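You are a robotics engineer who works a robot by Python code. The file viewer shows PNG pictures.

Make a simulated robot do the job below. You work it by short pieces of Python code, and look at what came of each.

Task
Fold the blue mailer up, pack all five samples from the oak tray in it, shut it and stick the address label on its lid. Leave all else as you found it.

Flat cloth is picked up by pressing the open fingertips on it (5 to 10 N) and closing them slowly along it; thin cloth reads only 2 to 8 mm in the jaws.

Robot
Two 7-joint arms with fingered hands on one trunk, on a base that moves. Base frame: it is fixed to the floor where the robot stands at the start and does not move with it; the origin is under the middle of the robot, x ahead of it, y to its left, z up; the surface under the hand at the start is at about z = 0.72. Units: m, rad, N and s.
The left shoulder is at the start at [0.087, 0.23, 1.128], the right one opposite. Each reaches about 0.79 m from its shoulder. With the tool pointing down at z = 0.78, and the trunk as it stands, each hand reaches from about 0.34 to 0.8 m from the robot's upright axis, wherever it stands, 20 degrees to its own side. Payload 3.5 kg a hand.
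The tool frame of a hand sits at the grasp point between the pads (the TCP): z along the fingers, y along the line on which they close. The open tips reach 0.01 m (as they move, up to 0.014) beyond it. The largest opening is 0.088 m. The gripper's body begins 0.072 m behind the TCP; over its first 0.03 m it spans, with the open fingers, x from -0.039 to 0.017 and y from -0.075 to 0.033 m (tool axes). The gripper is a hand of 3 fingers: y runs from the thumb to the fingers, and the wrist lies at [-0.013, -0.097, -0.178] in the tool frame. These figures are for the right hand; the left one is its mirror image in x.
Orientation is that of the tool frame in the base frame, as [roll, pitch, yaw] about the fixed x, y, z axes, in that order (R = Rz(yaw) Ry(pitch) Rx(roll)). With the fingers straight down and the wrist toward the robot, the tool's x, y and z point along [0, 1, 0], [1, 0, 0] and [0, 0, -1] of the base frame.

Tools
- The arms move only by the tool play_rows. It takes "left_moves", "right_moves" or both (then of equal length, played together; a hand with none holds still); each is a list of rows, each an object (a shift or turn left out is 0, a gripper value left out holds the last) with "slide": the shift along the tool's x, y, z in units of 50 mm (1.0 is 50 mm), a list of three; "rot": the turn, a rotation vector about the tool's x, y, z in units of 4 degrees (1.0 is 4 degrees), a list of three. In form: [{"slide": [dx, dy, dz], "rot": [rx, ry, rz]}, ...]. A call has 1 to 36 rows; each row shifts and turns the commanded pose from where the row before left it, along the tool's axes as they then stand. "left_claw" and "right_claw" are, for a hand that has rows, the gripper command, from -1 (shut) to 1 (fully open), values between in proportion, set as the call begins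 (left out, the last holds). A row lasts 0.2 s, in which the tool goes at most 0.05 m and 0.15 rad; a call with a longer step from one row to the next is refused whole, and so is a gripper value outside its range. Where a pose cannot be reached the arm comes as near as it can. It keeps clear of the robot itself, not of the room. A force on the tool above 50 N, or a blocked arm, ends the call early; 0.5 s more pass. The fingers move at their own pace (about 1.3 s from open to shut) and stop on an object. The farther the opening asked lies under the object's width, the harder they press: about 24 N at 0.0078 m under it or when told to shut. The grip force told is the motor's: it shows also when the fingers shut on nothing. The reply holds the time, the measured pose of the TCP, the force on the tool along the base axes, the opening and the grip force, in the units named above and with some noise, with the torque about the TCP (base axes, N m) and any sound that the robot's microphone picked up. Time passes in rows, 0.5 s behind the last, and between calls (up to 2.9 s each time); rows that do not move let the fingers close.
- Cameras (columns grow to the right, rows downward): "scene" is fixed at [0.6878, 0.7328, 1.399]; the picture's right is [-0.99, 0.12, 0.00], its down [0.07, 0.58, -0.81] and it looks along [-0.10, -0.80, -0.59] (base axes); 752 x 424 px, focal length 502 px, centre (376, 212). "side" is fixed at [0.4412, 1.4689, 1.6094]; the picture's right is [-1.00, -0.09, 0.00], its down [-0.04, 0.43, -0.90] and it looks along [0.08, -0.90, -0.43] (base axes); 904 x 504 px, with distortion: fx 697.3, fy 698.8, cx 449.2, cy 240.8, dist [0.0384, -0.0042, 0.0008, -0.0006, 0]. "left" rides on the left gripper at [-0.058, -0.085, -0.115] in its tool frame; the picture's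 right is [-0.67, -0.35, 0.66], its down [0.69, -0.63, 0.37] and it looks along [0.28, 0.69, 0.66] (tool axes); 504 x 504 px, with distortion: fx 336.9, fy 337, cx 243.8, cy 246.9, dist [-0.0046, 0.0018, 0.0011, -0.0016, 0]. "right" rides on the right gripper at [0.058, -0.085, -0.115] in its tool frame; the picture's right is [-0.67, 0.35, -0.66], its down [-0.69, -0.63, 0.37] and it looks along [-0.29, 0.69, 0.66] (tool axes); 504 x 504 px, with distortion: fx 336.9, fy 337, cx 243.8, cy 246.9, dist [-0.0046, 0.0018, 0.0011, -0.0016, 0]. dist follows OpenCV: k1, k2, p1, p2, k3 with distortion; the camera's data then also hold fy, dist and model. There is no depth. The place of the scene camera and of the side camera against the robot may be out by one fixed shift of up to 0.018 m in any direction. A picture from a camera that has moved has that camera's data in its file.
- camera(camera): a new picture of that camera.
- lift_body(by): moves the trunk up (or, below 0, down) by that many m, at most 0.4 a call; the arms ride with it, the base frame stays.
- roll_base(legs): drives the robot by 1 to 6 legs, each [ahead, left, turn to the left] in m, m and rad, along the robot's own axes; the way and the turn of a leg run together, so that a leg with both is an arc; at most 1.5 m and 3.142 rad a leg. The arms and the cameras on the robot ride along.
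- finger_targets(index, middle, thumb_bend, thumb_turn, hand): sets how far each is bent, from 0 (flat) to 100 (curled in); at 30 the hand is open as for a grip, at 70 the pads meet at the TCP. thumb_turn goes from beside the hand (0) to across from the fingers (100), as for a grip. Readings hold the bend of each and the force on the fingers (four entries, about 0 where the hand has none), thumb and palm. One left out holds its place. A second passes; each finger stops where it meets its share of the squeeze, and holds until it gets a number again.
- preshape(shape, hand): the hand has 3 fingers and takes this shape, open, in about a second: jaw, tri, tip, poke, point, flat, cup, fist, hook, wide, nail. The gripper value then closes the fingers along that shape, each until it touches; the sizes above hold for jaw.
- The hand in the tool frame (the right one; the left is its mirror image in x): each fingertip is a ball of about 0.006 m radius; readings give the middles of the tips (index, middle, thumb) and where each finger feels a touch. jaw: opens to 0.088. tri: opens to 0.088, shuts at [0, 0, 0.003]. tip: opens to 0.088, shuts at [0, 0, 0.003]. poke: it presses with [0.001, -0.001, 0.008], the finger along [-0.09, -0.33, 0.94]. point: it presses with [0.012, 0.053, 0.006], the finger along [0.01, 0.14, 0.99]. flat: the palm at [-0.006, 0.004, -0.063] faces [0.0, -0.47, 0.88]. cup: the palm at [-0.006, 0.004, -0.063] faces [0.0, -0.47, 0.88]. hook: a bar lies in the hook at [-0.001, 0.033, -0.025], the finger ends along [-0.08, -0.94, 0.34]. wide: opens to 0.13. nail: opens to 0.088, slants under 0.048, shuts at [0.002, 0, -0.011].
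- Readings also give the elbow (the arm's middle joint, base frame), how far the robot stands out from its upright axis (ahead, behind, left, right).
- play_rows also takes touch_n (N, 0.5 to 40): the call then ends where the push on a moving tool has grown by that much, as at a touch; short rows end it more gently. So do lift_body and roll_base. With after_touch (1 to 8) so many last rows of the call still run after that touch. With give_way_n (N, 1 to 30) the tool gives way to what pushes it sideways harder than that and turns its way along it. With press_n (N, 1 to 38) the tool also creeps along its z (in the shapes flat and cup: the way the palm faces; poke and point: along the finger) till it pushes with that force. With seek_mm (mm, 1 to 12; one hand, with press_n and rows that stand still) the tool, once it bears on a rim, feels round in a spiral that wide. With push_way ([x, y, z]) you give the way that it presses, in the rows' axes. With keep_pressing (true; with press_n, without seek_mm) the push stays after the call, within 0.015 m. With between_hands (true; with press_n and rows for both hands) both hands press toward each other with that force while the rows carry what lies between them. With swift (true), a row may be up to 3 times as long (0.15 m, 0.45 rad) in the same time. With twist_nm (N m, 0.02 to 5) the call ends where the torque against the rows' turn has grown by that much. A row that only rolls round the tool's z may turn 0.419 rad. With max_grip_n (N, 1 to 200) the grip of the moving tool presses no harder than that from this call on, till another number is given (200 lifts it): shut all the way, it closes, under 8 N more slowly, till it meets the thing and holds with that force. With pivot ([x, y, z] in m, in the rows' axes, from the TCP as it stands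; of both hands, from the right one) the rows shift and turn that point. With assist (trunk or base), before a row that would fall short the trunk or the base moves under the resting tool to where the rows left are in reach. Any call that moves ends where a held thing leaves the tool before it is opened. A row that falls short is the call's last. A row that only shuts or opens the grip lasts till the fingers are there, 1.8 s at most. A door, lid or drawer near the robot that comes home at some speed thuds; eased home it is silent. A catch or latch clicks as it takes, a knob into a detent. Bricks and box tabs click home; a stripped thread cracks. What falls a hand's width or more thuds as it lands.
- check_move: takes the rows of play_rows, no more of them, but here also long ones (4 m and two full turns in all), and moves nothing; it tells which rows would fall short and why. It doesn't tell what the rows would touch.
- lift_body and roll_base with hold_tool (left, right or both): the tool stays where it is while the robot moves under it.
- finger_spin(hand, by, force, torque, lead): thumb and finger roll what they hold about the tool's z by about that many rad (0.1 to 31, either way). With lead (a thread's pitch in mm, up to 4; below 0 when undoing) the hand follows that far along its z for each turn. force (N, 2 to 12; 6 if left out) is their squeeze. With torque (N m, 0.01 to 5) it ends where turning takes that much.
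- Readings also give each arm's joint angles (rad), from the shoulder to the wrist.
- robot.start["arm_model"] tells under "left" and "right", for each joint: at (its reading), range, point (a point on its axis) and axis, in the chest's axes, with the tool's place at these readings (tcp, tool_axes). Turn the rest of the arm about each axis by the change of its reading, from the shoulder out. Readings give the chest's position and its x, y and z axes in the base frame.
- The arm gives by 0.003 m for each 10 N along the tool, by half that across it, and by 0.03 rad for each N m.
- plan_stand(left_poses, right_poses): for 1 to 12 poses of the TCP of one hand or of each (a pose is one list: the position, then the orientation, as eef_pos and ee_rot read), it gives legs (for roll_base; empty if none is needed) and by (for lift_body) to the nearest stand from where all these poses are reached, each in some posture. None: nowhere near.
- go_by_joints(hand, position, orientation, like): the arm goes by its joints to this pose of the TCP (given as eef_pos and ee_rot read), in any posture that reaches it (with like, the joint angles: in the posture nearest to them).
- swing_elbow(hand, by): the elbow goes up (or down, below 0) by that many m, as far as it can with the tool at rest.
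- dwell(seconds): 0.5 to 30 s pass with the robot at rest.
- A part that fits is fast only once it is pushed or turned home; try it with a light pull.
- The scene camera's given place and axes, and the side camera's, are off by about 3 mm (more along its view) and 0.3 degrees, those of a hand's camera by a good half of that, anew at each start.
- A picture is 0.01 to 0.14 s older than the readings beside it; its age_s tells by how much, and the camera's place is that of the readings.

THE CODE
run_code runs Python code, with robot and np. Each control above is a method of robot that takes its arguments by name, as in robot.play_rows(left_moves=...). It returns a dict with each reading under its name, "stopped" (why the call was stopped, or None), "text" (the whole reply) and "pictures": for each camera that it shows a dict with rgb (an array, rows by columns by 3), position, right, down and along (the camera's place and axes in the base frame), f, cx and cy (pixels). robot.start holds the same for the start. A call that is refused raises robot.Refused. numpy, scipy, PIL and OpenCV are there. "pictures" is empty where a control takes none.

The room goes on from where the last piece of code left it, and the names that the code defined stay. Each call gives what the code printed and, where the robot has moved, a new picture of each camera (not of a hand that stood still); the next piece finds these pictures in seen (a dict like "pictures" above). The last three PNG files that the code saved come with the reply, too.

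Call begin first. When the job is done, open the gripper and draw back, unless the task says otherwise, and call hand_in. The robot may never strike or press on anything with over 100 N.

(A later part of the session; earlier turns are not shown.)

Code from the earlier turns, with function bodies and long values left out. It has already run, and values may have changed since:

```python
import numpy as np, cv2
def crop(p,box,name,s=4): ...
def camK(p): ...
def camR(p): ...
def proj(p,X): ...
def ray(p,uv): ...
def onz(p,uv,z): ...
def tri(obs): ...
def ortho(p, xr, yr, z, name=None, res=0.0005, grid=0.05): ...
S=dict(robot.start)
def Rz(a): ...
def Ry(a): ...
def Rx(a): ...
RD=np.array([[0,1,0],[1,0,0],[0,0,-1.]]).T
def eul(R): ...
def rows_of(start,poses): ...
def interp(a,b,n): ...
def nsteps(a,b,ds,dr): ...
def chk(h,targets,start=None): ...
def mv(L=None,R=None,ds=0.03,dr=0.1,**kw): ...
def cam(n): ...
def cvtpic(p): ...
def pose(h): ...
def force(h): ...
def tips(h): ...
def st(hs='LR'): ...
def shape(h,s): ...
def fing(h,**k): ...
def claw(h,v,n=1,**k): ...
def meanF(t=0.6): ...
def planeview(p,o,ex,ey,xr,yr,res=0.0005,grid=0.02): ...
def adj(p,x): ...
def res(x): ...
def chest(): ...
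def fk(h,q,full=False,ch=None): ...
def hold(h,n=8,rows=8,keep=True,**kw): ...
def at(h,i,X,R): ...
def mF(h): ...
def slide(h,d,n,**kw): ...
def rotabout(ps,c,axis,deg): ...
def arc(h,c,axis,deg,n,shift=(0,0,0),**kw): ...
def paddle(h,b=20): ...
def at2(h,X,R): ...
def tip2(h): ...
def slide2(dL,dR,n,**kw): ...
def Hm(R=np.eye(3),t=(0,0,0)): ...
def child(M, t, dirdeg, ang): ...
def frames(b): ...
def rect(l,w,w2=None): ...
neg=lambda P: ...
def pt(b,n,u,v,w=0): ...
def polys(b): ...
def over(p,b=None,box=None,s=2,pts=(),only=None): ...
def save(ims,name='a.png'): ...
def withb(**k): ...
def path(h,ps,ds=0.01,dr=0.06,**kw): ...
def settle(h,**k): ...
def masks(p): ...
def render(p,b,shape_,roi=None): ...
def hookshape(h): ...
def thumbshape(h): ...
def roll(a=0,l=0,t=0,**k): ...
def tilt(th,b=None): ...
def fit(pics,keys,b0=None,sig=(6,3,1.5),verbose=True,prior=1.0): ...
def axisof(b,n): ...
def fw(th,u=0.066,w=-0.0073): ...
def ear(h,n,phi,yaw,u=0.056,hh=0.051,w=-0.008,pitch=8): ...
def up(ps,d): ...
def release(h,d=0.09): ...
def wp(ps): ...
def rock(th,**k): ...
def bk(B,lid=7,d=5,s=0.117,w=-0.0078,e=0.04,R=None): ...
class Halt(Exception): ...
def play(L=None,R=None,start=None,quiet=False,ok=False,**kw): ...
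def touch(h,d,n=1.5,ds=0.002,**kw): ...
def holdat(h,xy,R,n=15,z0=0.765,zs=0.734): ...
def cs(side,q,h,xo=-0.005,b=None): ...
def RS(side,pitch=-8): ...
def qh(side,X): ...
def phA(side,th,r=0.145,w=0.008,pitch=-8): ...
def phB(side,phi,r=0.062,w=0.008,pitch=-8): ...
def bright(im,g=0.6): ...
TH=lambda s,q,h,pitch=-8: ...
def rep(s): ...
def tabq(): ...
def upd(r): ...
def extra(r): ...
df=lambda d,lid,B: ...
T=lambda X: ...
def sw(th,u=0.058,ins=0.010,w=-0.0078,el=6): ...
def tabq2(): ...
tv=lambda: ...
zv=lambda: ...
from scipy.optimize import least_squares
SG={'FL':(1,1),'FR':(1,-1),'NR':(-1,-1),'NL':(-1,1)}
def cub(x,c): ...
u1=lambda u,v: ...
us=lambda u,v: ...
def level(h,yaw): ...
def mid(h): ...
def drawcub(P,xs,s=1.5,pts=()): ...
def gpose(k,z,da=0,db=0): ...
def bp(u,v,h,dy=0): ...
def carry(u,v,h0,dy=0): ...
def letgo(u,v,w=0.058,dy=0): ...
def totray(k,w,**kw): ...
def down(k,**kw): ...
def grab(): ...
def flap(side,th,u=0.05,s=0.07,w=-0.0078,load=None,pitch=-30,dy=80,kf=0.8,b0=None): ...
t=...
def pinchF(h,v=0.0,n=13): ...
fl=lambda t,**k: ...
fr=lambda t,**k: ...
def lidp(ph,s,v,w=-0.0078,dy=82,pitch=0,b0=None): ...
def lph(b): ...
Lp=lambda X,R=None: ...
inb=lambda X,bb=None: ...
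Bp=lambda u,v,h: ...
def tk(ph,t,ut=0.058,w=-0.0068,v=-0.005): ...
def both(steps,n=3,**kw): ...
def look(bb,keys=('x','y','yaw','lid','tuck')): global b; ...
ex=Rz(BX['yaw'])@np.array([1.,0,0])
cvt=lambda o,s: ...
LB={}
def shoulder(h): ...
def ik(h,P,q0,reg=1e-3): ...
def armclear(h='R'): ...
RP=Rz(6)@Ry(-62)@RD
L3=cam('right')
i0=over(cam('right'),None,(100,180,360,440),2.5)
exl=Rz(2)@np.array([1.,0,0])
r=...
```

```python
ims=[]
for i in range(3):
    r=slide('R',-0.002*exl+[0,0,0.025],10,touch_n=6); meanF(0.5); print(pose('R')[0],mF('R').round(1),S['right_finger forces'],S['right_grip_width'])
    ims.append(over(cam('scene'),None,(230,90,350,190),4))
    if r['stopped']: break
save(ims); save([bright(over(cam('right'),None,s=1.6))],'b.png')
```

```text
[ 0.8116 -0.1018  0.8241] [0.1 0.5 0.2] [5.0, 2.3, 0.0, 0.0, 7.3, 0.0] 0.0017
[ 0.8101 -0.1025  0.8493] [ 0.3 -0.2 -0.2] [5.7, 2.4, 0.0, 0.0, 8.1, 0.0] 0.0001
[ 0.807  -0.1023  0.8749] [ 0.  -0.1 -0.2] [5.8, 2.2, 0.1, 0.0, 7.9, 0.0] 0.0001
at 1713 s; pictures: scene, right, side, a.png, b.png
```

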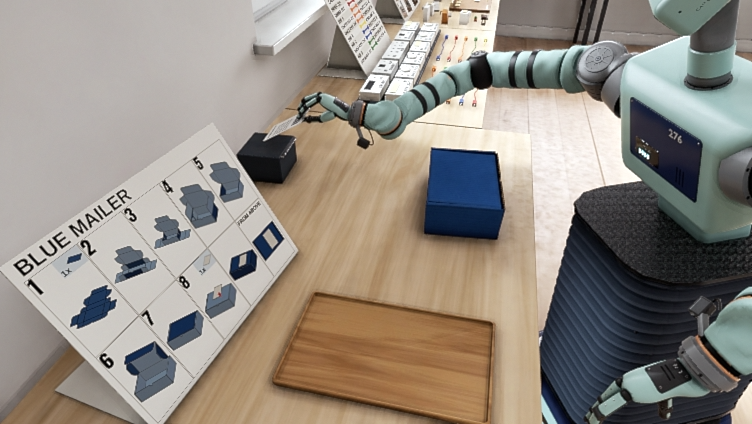

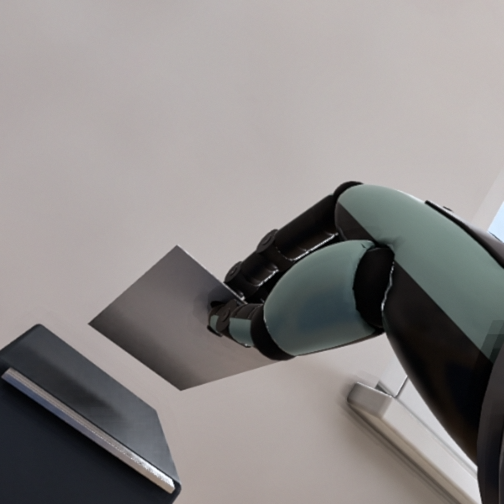

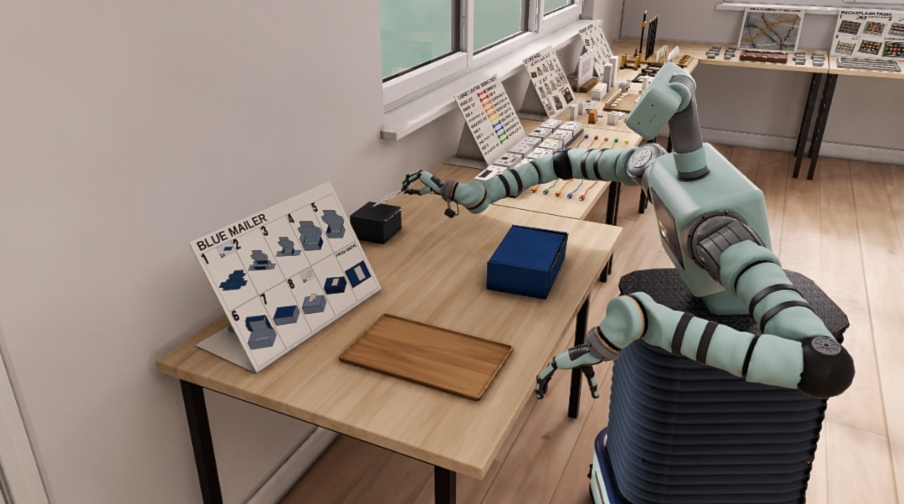

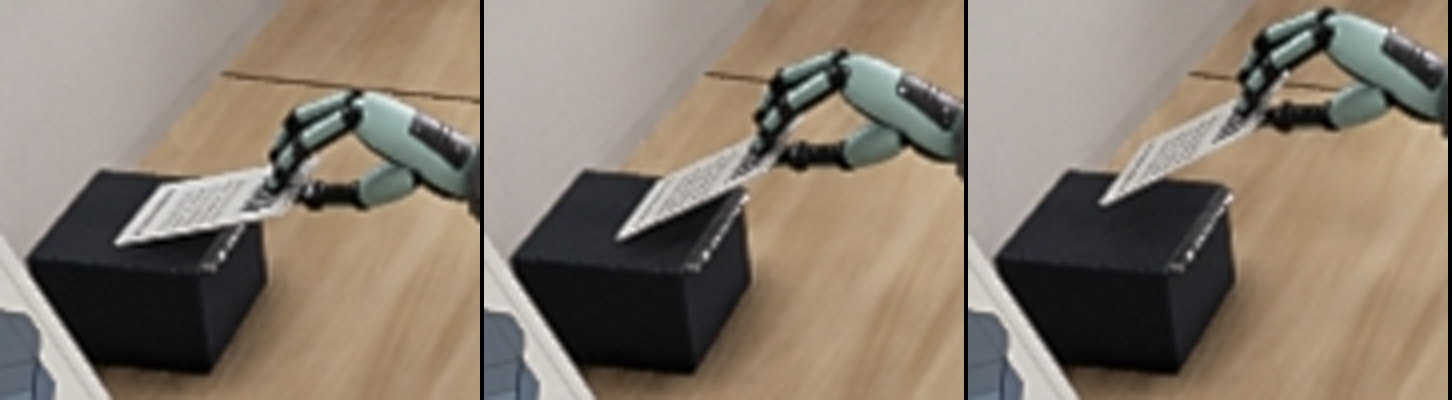

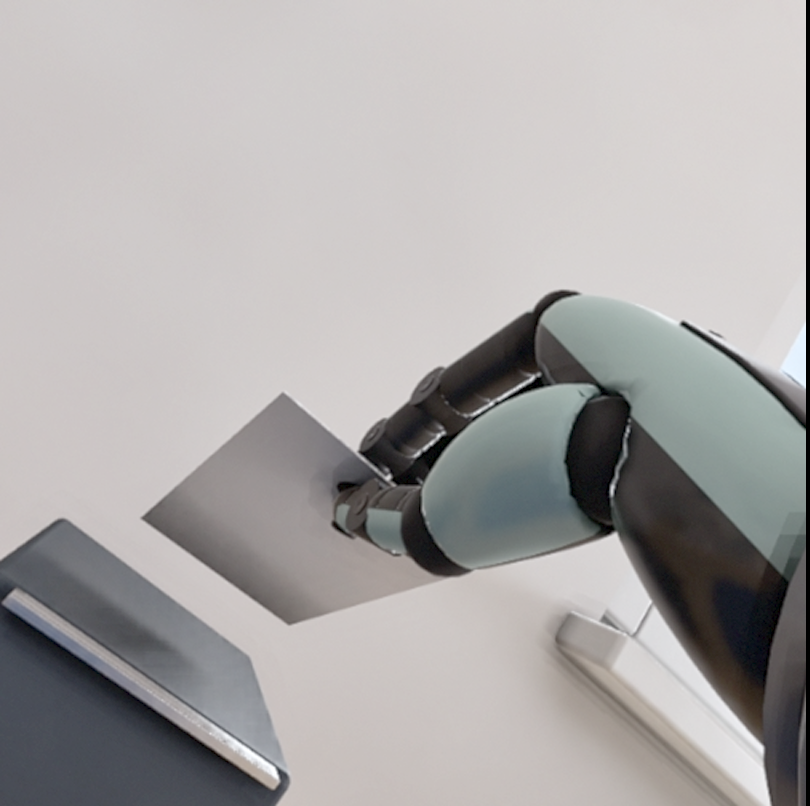

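```python
mv(R=([0.76,-0.11,0.93],RP),ds=0.008); armclear()
slide('L',[0,0,0.07],5)
d=Rz(-25)@np.array([-0.145,0.0,0]); roll(d[0],d[1]); armclear()
roll(0,0,np.radians(-24)); armclear(); st()
RQ=Rz(9)@Ry(-62)@RD
w=[(np.array([0.44,-0.16,0.92]),Rz(0)@Ry(-62)@RD),(np.array([0.385,-0.056,0.885]),RQ),(np.array([0.372,-0.056,0.815]),RQ)]
print(chk('R',w).split('\n')[0])
```

```text
elbow [ 0.391 -0.373  0.977] wrist [ 0.611 -0.138  0.938] axis-to-box dist [0.23  0.158] q [ 1.07  1.38 -0.87  1.74 -0.11 -1.16  2.18]
robot [-0.2138 -0.0363] 25.0
elbow [ 0.247 -0.371  0.977] wrist [ 0.468 -0.137  0.939] axis-to-box dist [0.276 0.137] q [ 1.07  1.38 -0.87  1.74 -0.11 -1.16  2.18]
robot [-0.2101 -0.0311] 0.8
elbow [ 0.071 -0.527  0.978] wrist [ 0.368 -0.402  0.939] axis-to-box dist [0.454 0.261] q [ 1.07  1.38 -0.87  1.74 -0.11 -1.16  2.18]
L [0.2021 0.3489 0.8574] z [-0. -0. -1.] y [ 1.   -0.07 -0.  ] F [-0.4  0.8 -0.4] w 0.0827 jaw ff [0.1, 0.1, 0.0, 0.1, 0.1, 0.0] q [-0.34  1.44  0.8   2.37  1.69 -1.38  0.98]
R [ 0.5146 -0.4364  0.9292] z [ 0.84 -0.27 -0.47] y [ 0.45 -0.14  0.88] F [0.1 0.1 0.3] w 0.0001 jaw ff [5.4, 2.4, 0.0, 0.1, 7.8, 0.0] q [ 1.07  1.38 -0.87  1.74 -0.11 -1.16  2.18]
every row is in reach
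at 1720 s; pictures: scene, right, left, side
```

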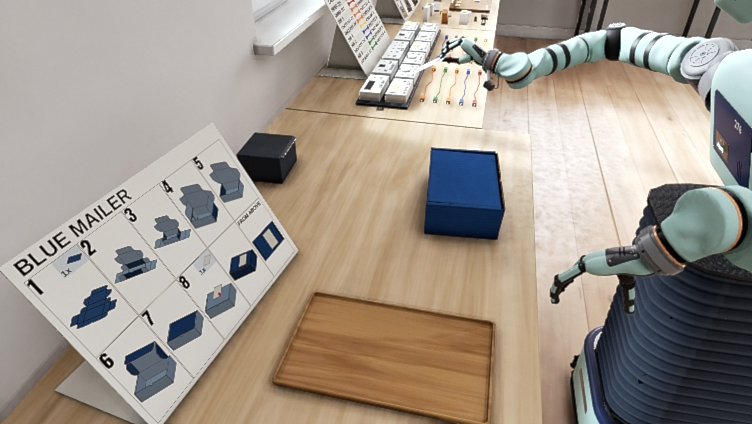

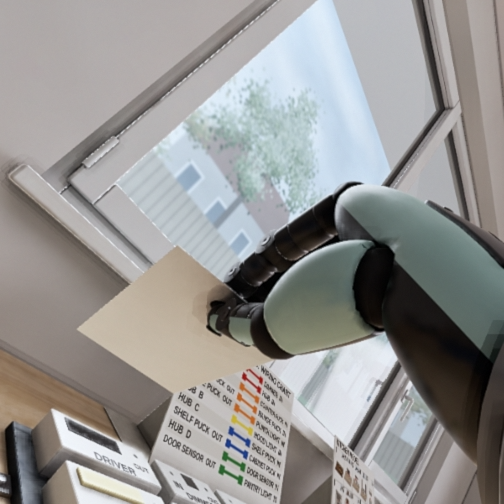

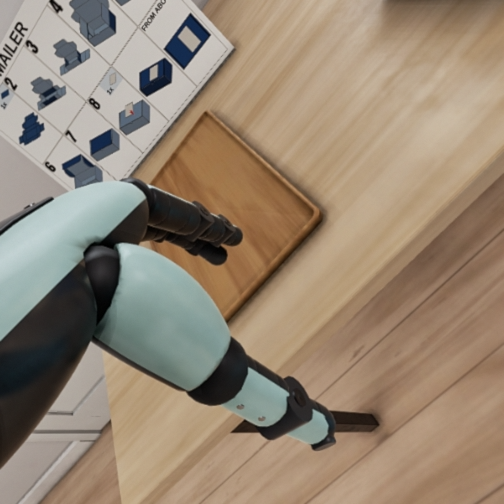

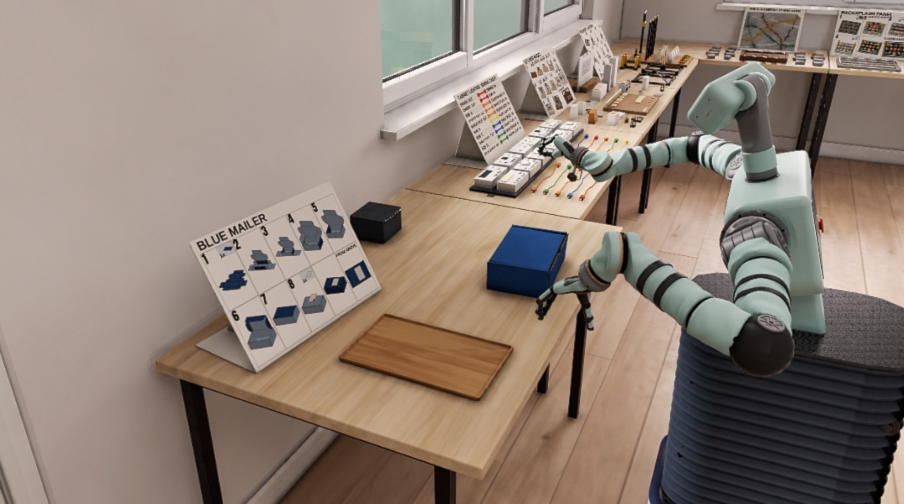

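```python
shape('L','poke')
mv(L=([0.42,0.12,0.885],Rz(-70)@Ry(-8)@RD))
BX=fit([cam('scene'),cam('side'),cam('left')],['x','y','yaw'],withb(F=88))
path('R',w[:2],ds=0.015,dr=0.06); armclear(); meanF(0.5)
PL=cam('left'); PR=cam('right'); PS=cam('scene')
save([over(PL,None,s=1.6),over(PR,None,s=1.6)]); save([over(PS,None,(410,110,530,250),7)],'b.png')
```

```text
fit 266 {'x': 0.4159, 'y': -0.0506, 'yaw': 5.8}
elbow [ 0.156 -0.384  0.859] wrist [ 0.239 -0.091  0.894] axis-to-box dist [0.285 0.136] q [ 1.16  0.7  -1.09  2.12 -0.14 -1.65  1.95]
at 1732 s; pictures: scene, right, left, side, a.png, b.png
```

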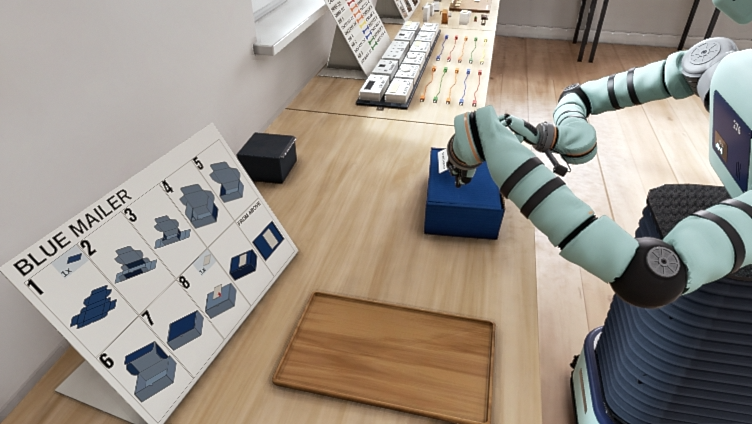

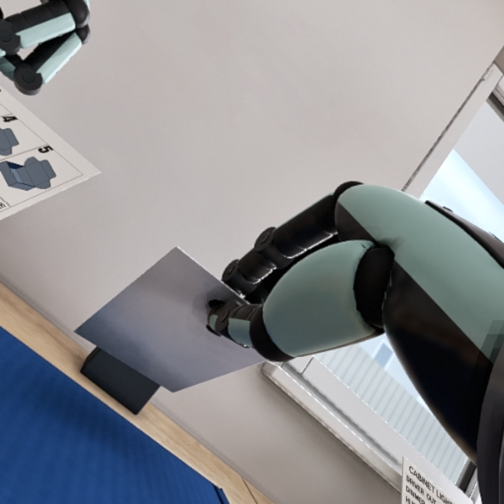

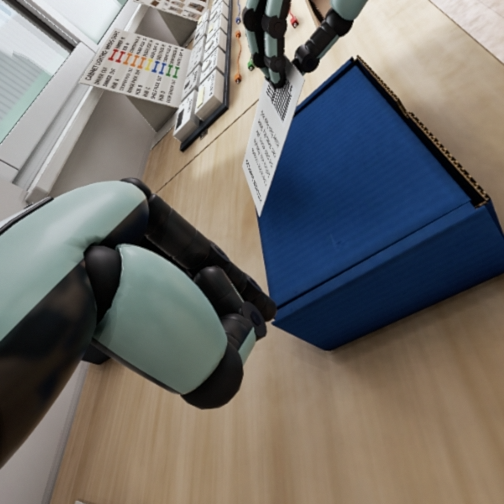

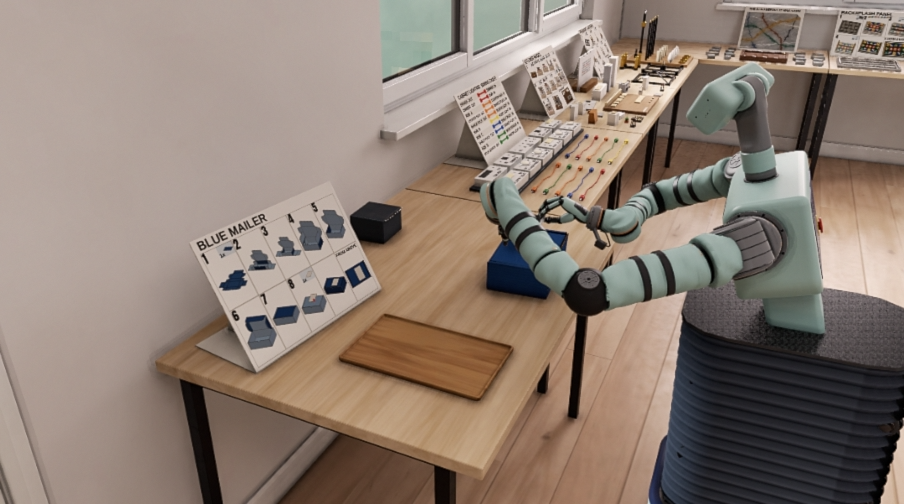

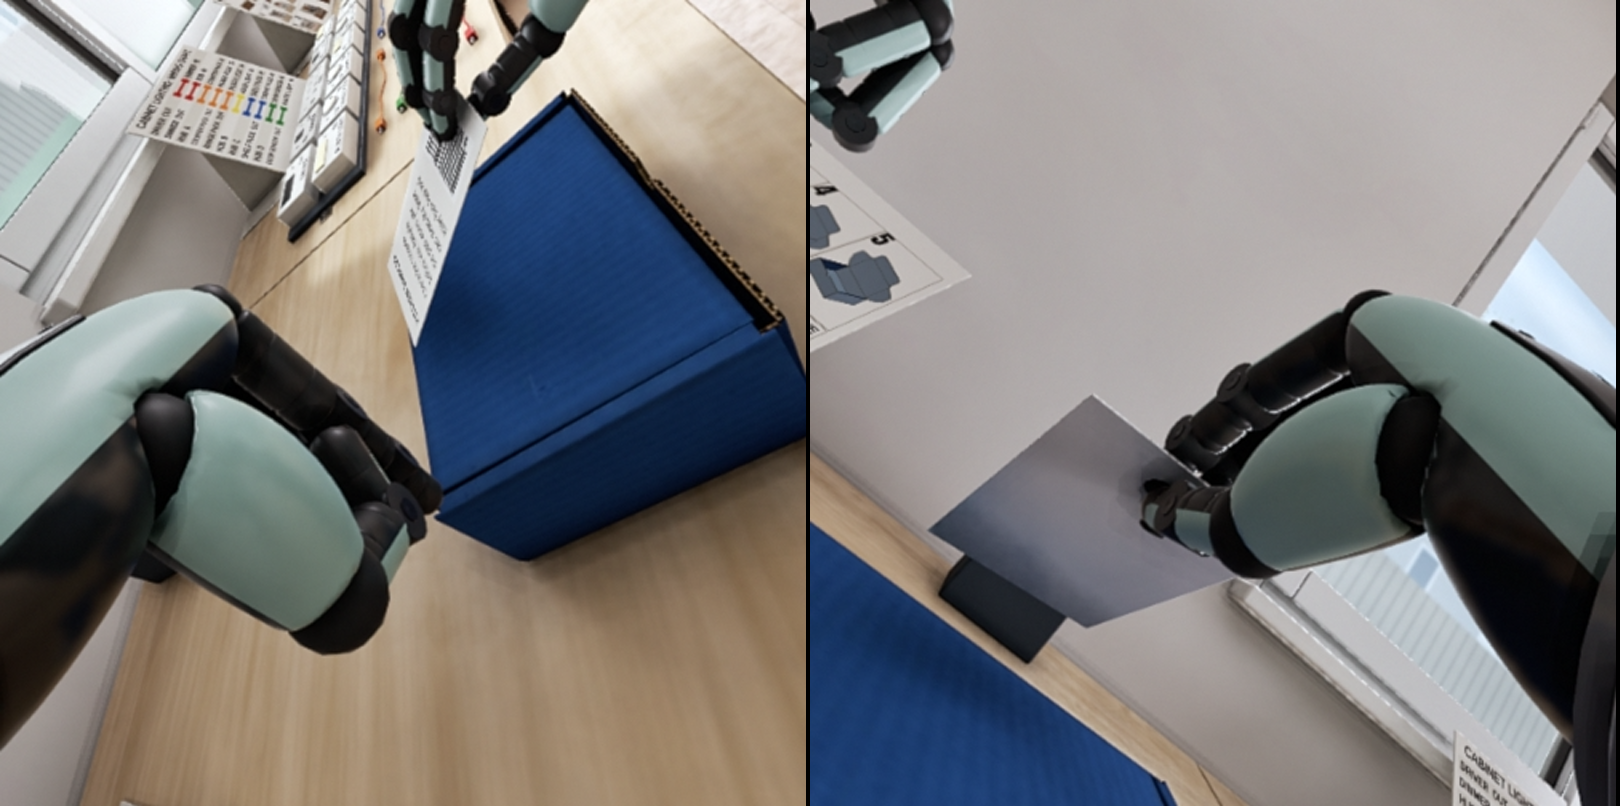

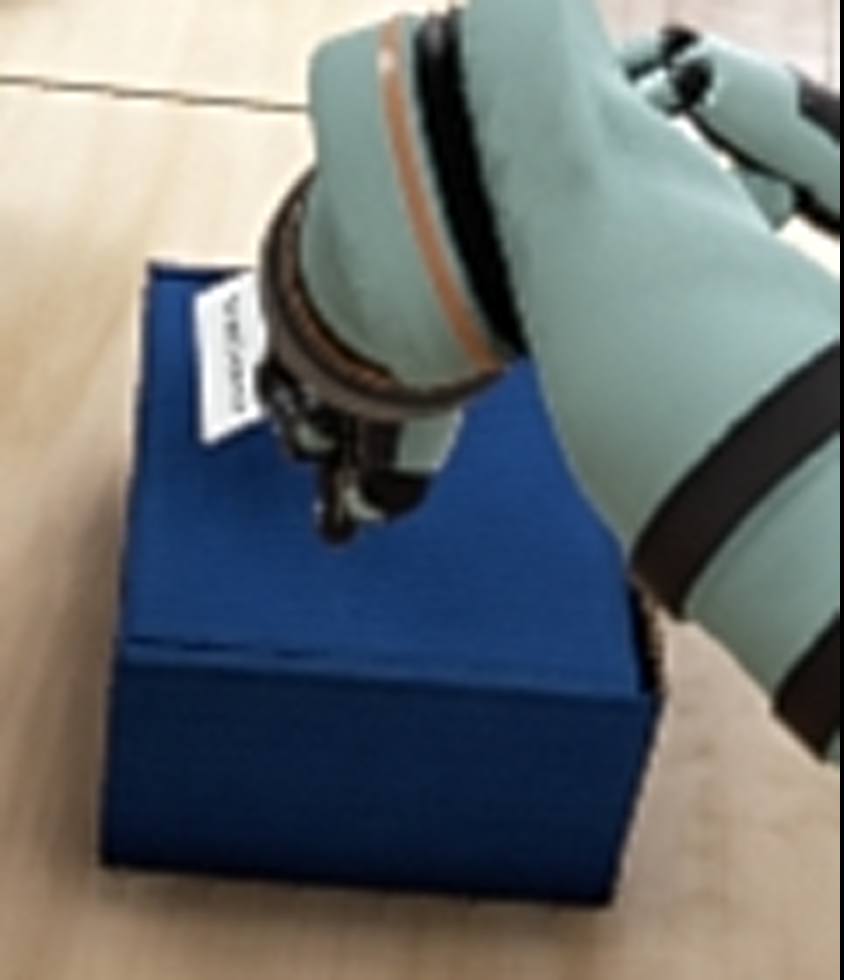

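```python
c16=cvt((0,0),1.6); c7=cvt((410,110),7)
def labc(x,c):
    s=SG[c]; return x[:3]+Rz(x[3])@Ry(x[4])@Rx(x[5])@np.array([s[0]*0.058,s[1]*0.0386,0])
def fitlab(obs,x0):
    f=lambda x:np.concatenate([proj(P,labc(x,c))[0]-np.array(uv) for P,c,uv in obs])
    r=least_squares(f,x0,x_scale=[.001,.001,.001,1,1,1]); print('label',r.x.round(4),'res',r.fun.round(1))
    for c in ('FL','FR','NL','NR'): print(c,inb(labc(r.x,c)).round(4))
    return r.x
obs=[(PR,'NL',c16(282,395)),(PR,'FL',c16(119,529)),(PR,'FR',c16(276,628)),(PL,'FL',c16(416,347)),(PL,'FR',c16(387,262)),(PL,'NL',c16(489,122)),(PS,'FL',c7(205,447)),(PS,'FR',c7(192,293))]
XL=fitlab(obs,[0.42,-0.05,0.86,5,33,0])
print('TCP',inb(pose('R')[0]).round(4),[inb(t).round(4).tolist() for t in tips('R')])
for uv,z in (((443,490),0.7995),((755,322),0.797),((567,112),0.797)): print('lid corner',inb(onz(PL,[c16(*uv)],z)[0]).round(4))
save([bright(over(PL,withb(lid=91),(230,30,504,370),3,only=['lid','F','L1','R1'],pts=[labc(XL,c) for c in SG]))])
```

```text
label [ 0.4239 -0.0532  0.8604  6.5755 32.6054 -6.0305] res [ 1.6 -0.8 -0.5  0.1  1.7 -0.2 -0.4 -0.4  0.7  2.4  1.6  2.2  0.1 -1.   0.5  0.7]
FL [0.0539 0.0356 0.1057]
FR [ 0.0593 -0.0412  0.1125]
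NL [-0.0438  0.0342  0.1682]
NR [-0.0384 -0.0425  0.175 ]
TCP [-0.0284 -0.0033  0.1638] [[-0.0253, 0.0028, 0.1656], [-0.0225, -0.0117, 0.1671], [-0.0285, -0.003, 0.16]]
lid corner [0.0704 0.108  0.0795]
lid corner [-0.0766  0.1109  0.077 ]
lid corner [-0.0738 -0.1044  0.077 ]
at 1732 s; pictures: a.png
```

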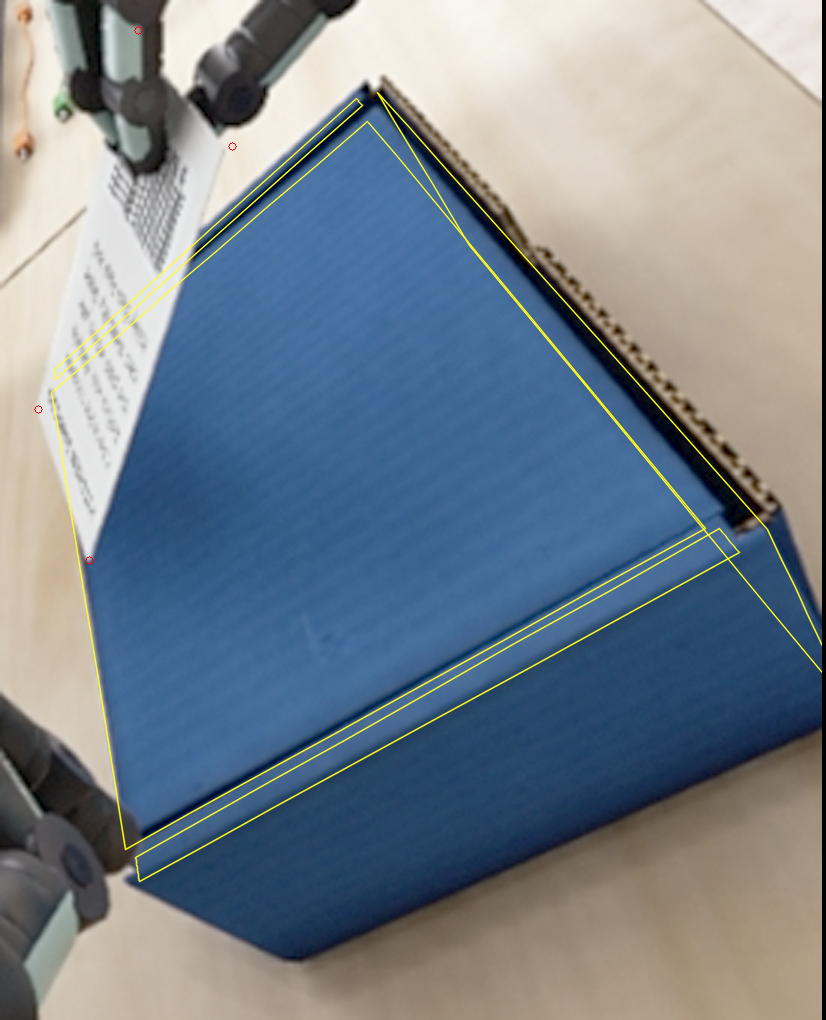

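```python
BX.update(x=0.4152,y=-0.0505,yaw=5.6)
Rl=Rz(XL[3])@Ry(XL[4])@Rx(XL[5]); p0,R0=pose('R')
cp0=(tips('R')[:2].mean(0)+tips('R')[2])/2; cpt=R0.T@(cp0-p0); cl=Rl.T@(cp0-XL[:3]); print('contact in label',cl)
Rn=Rz(BX['yaw'])@Ry(XL[4])@Rl.T@R0; dist=0.058-cl[0]
def lay(tilt,hf=0.0797,uf=0.0595,v=0.0015):
    t=np.radians(tilt); X=Bp(uf-dist*np.cos(t),v+cl[1],hf+dist*np.sin(t)); return (X-Rn@cpt,Rn)
path('R',[lay(XL[4],hf=0.088)],ds=0.004,dr=0.03,touch_n=3); meanF(0.4); armclear()
PL=cam('left'); PR=cam('right'); PS=cam('scene')
t=XL[4]; XP=np.r_[Bp(0.0595-0.058*np.cos(np.radians(t)),0.0015,0.088+0.058*np.sin(np.radians(t))),BX['yaw'],t,0]
save([over(PL,None,(200,30,504,370),2.5,pts=[labc(XP,c) for c in SG]),over(PR,None,(40,200,340,500),2.5,pts=[labc(XP,c) for c in SG])])
```

```text
contact in label [-0.0409  0.0001  0.0009]
Traceback (most recent call last):
  File "code167", line 7, in <module>
    path('R',[lay(XL[4],hf=0.088)],ds=0.004,dr=0.03,touch_n=3); meanF(0.4); armclear()
                                                                ~~~~~^^^^^
  File "code9", line 11, in meanF
    r=upd(robot.dwell(seconds=t))
          ~~~~~~~~~~~^^^^^^^^^^^
Refused: 0.4 is not a number from 0.5 to 30
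at 1734 s; pictures: scene, right, side
```

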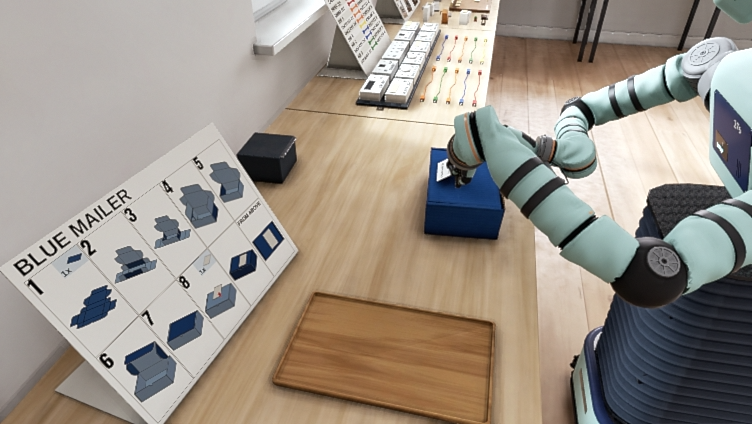

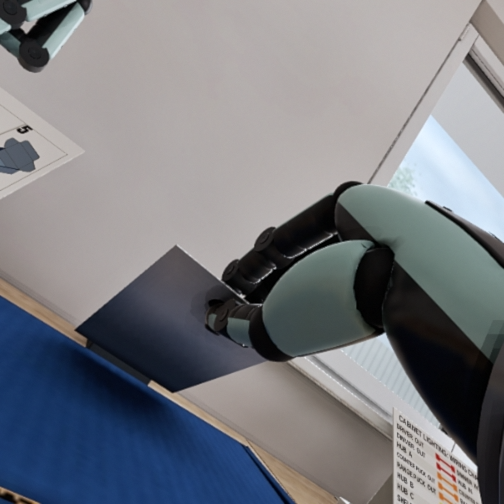

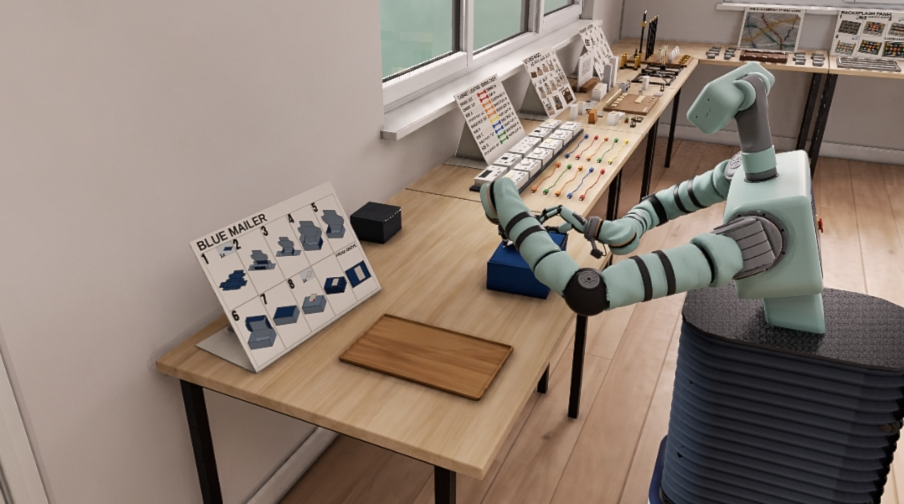

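```python
meanF(0.5); armclear()
PL=cam('left'); PR=cam('right'); PS=cam('scene')
t=XL[4]; XP=np.r_[Bp(0.0595-0.058*np.cos(np.radians(t)),0.0015,0.088+0.058*np.sin(np.radians(t))),BX['yaw'],t,0]
save([over(PL,None,(200,30,504,370),2.5,pts=[labc(XP,c) for c in SG]),over(PR,None,(40,200,340,500),2.5,pts=[labc(XP,c) for c in SG])])
```

```text
elbow [ 0.148 -0.362  0.834] wrist [ 0.239 -0.075  0.871] axis-to-box dist [0.271 0.12 ] q [ 1.11  0.61 -1.09  2.04 -0.21 -1.72  2.04]
at 1735 s; pictures: scene, side, a.png
```

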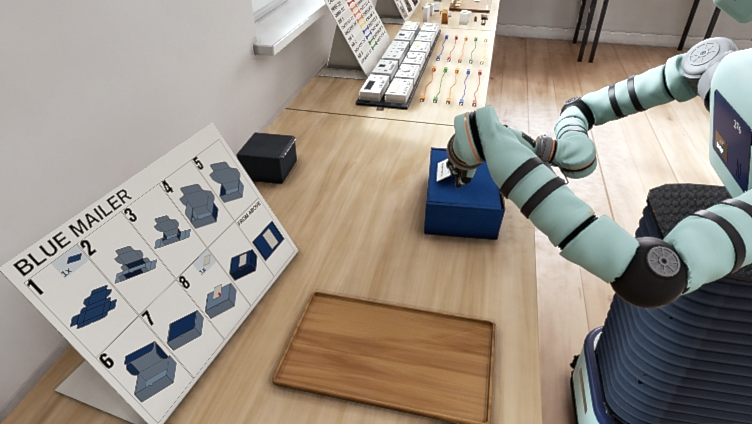

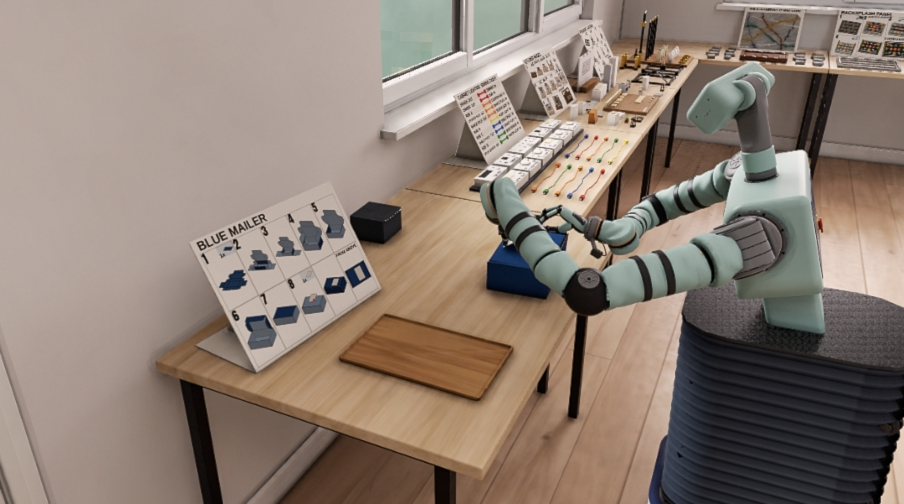

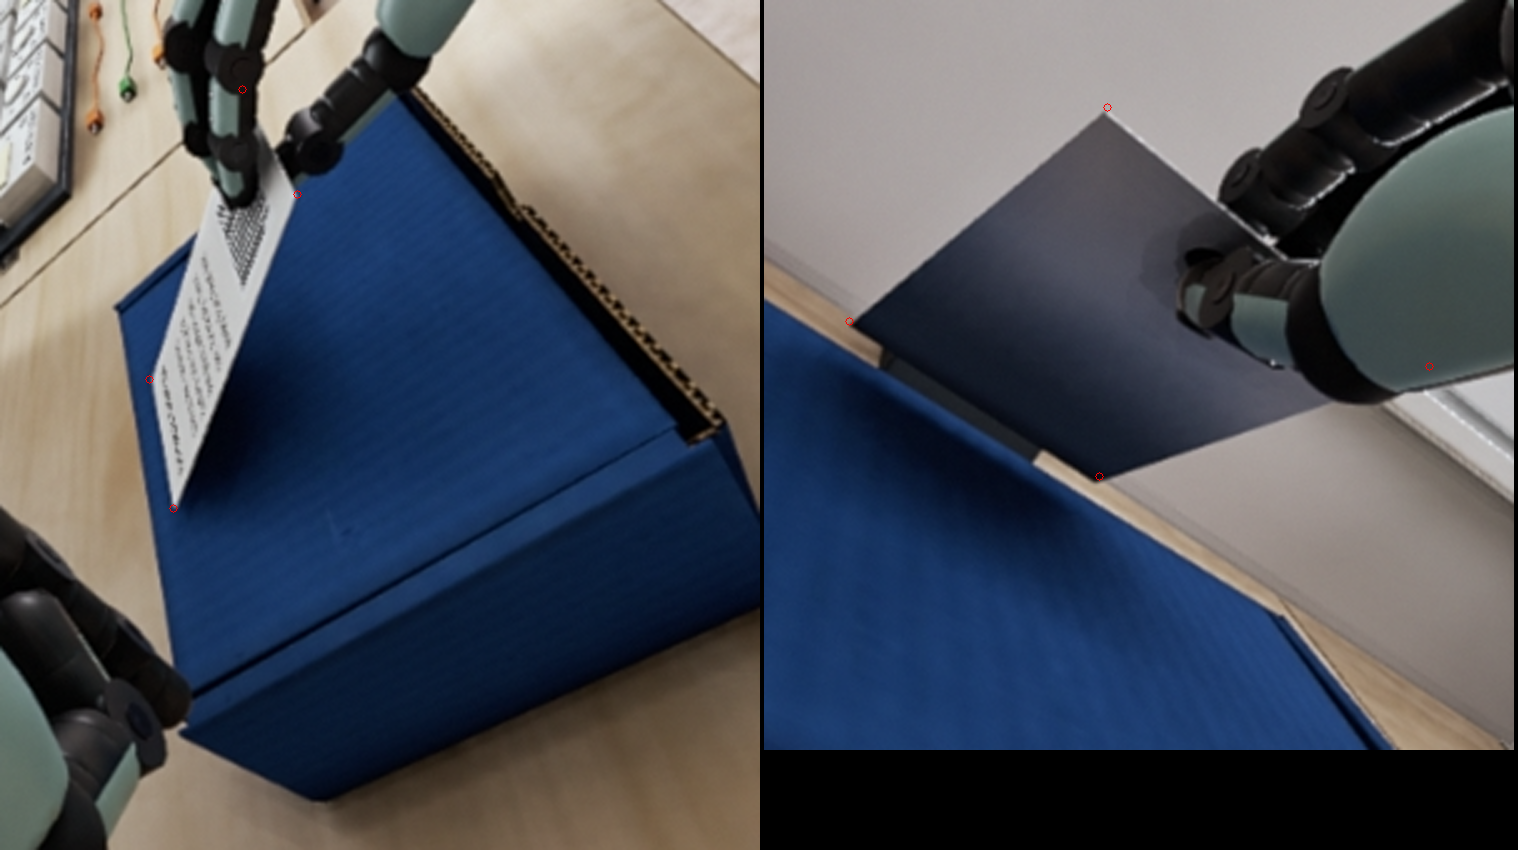

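```python
path('R',[lay(32.6),lay(27),lay(22),lay(17),lay(13)],ds=0.003,dr=0.03,touch_n=4); meanF(0.5); print(mF('R'),S['right_finger forces'],[inb(t).round(4).tolist() for t in tips('R')])
path('R',[lay(10.5)],ds=0.0015,dr=0.03,touch_n=2.5,ok=True); meanF(0.5); print(mF('R'),S['right_finger forces'],[inb(t).round(4).tolist() for t in tips('R')]); armclear()
PL=cam('left'); PR=cam('right'); PS=cam('scene')
t=10.5; XP=np.r_[Bp(0.0595-0.058*np.cos(np.radians(t)),0.0015,0.0797+0.058*np.sin(np.radians(t))),BX['yaw'],t,0]
save([over(PL,None,(200,30,504,370),2.5,pts=[labc(XP,c) for c in SG]),over(PR,None,(40,200,340,500),2.5,pts=[labc(XP,c) for c in SG])])
```

```text
[-0.2566 -0.4105  0.37  ] [5.0, 3.2, 0.1, 0.0, 7.8, 0.0] [[-0.0362, 0.0083, 0.1038], [-0.0363, -0.0074, 0.1037], [-0.04, 0.0041, 0.0963]]
[-0.4016 -0.0057  0.4   ] [5.1, 3.3, 0.1, 0.1, 7.9, 0.0] [[-0.0356, 0.0059, 0.1006], [-0.0357, -0.0098, 0.1006], [-0.0394, 0.0016, 0.0931]]
elbow [ 0.131 -0.366  0.816] wrist [ 0.227 -0.078  0.826] axis-to-box dist [0.284 0.111] q [ 1.04  0.6  -1.16  1.99 -0.33 -1.71  2.13]
at 1740 s; pictures: scene, right, side, a.png
```

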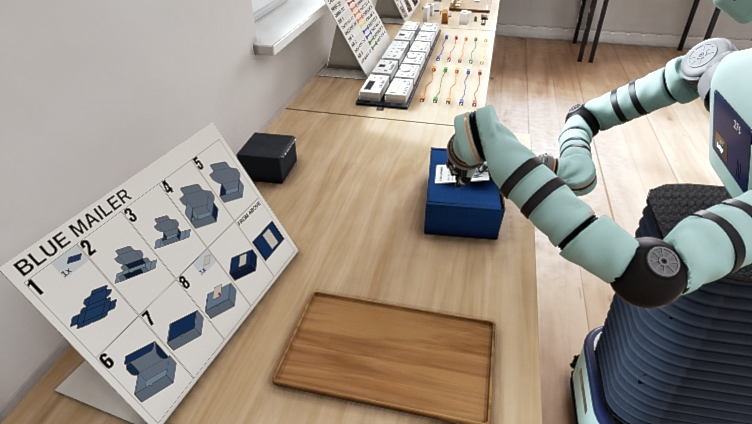

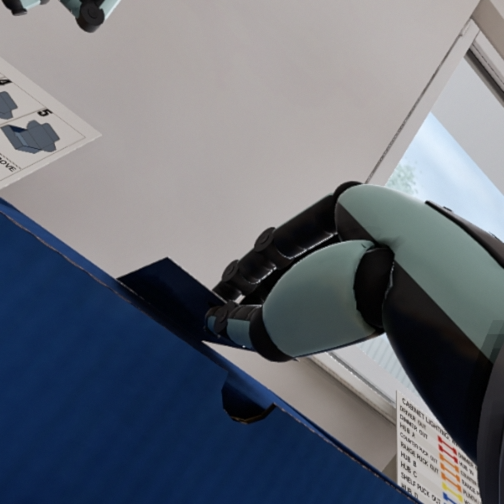

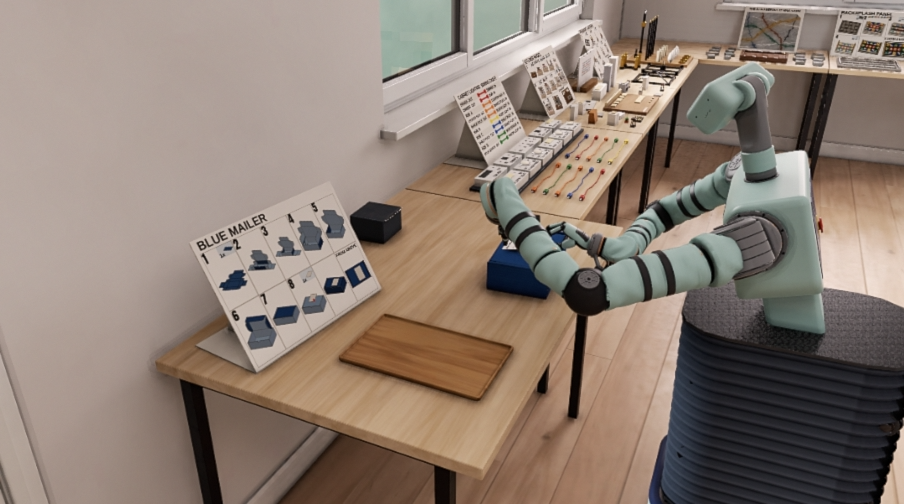

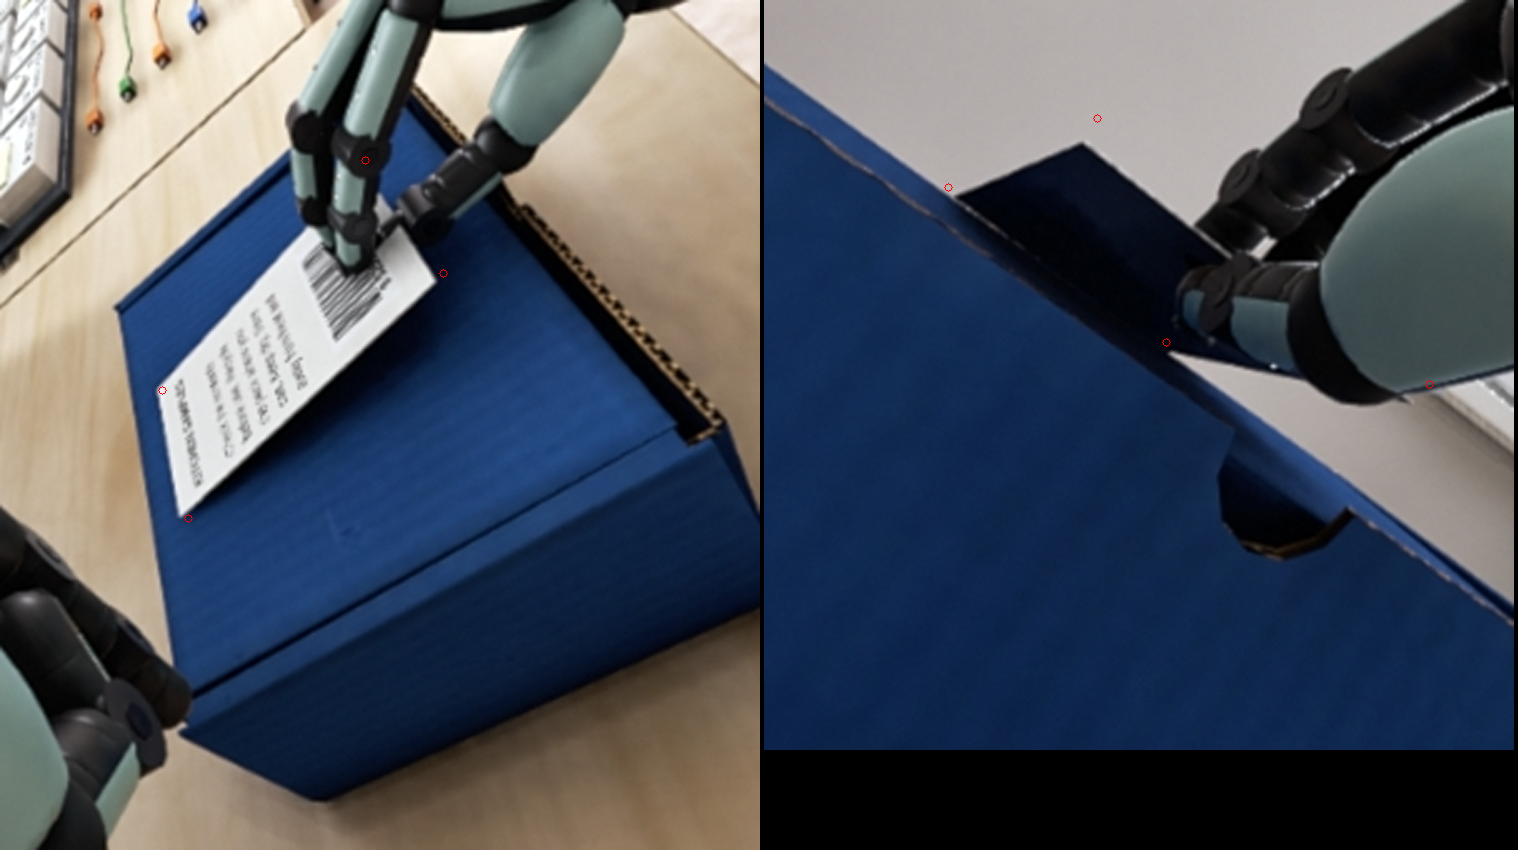

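```python
cA=cvt((200,30),2.5); cB=cvt((40,200),2.5)
obs=[(PL,'FL',cA(180,517)),(PL,'FR',cA(157,384)),(PL,'NL',cA(437,283)),(PR,'NL',cB(1082-764,143)),(PR,'FL',cB(956-764,196)),(PR,'FR',cB(1168-764,353))]
XL2=fitlab(obs,XP)
slide('R',-0.002*ex+[0,0.001,-0.002],3,touch_n=3); meanF(0.5); print(mF('R'),inb(tips('R')[2]))
RLp=Rz(-75)@Ry(-12)@RD
Lq=lambda u,v,h:at('L',0,Bp(u,v,h),RLp)
w=[Lq(0.047,0.05,0.125),Lq(0.047,0.002,0.105),Lq(0.047,0.002,0.094)]
print(chk('L',w).split('\n')[0])
path('L',w[:2],ds=0.012); path('L',w[2:],ds=0.004,touch_n=2)
touch('L',[0,0,-0.012],n=1.5,ds=0.001); meanF(0.5); print(mF('L'),inb(tips('L')[0]),mF('R'))
save([over(cam('left'),None,s=1.5),over(cam('right'),None,s=1.5)])
```

```text
label [ 0.4202 -0.051   0.8078  4.338   8.9078  0.3972] res [ 0.2  0.1  1.2  2.   0.4  1.   0.5 -0.1  0.4  0.2  1.2 -0.7]
FL [0.0631 0.0363 0.079 ]
FR [ 0.0613 -0.0409  0.0785]
NL [-0.0515  0.0388  0.097 ]
NR [-0.0533 -0.0383  0.0965]
[ 0.4245 -0.0286  0.1   ] [-0.0422  0.0041  0.0911]
every row is in reach
  >> stopped in row 9 (left hand): touch
[0.1027 0.2174 0.09  ] [0.0488 0.0025 0.0871] [-0.0315 -0.1494  0.67  ]
at 1749 s; pictures: scene, left, side, a.png
```

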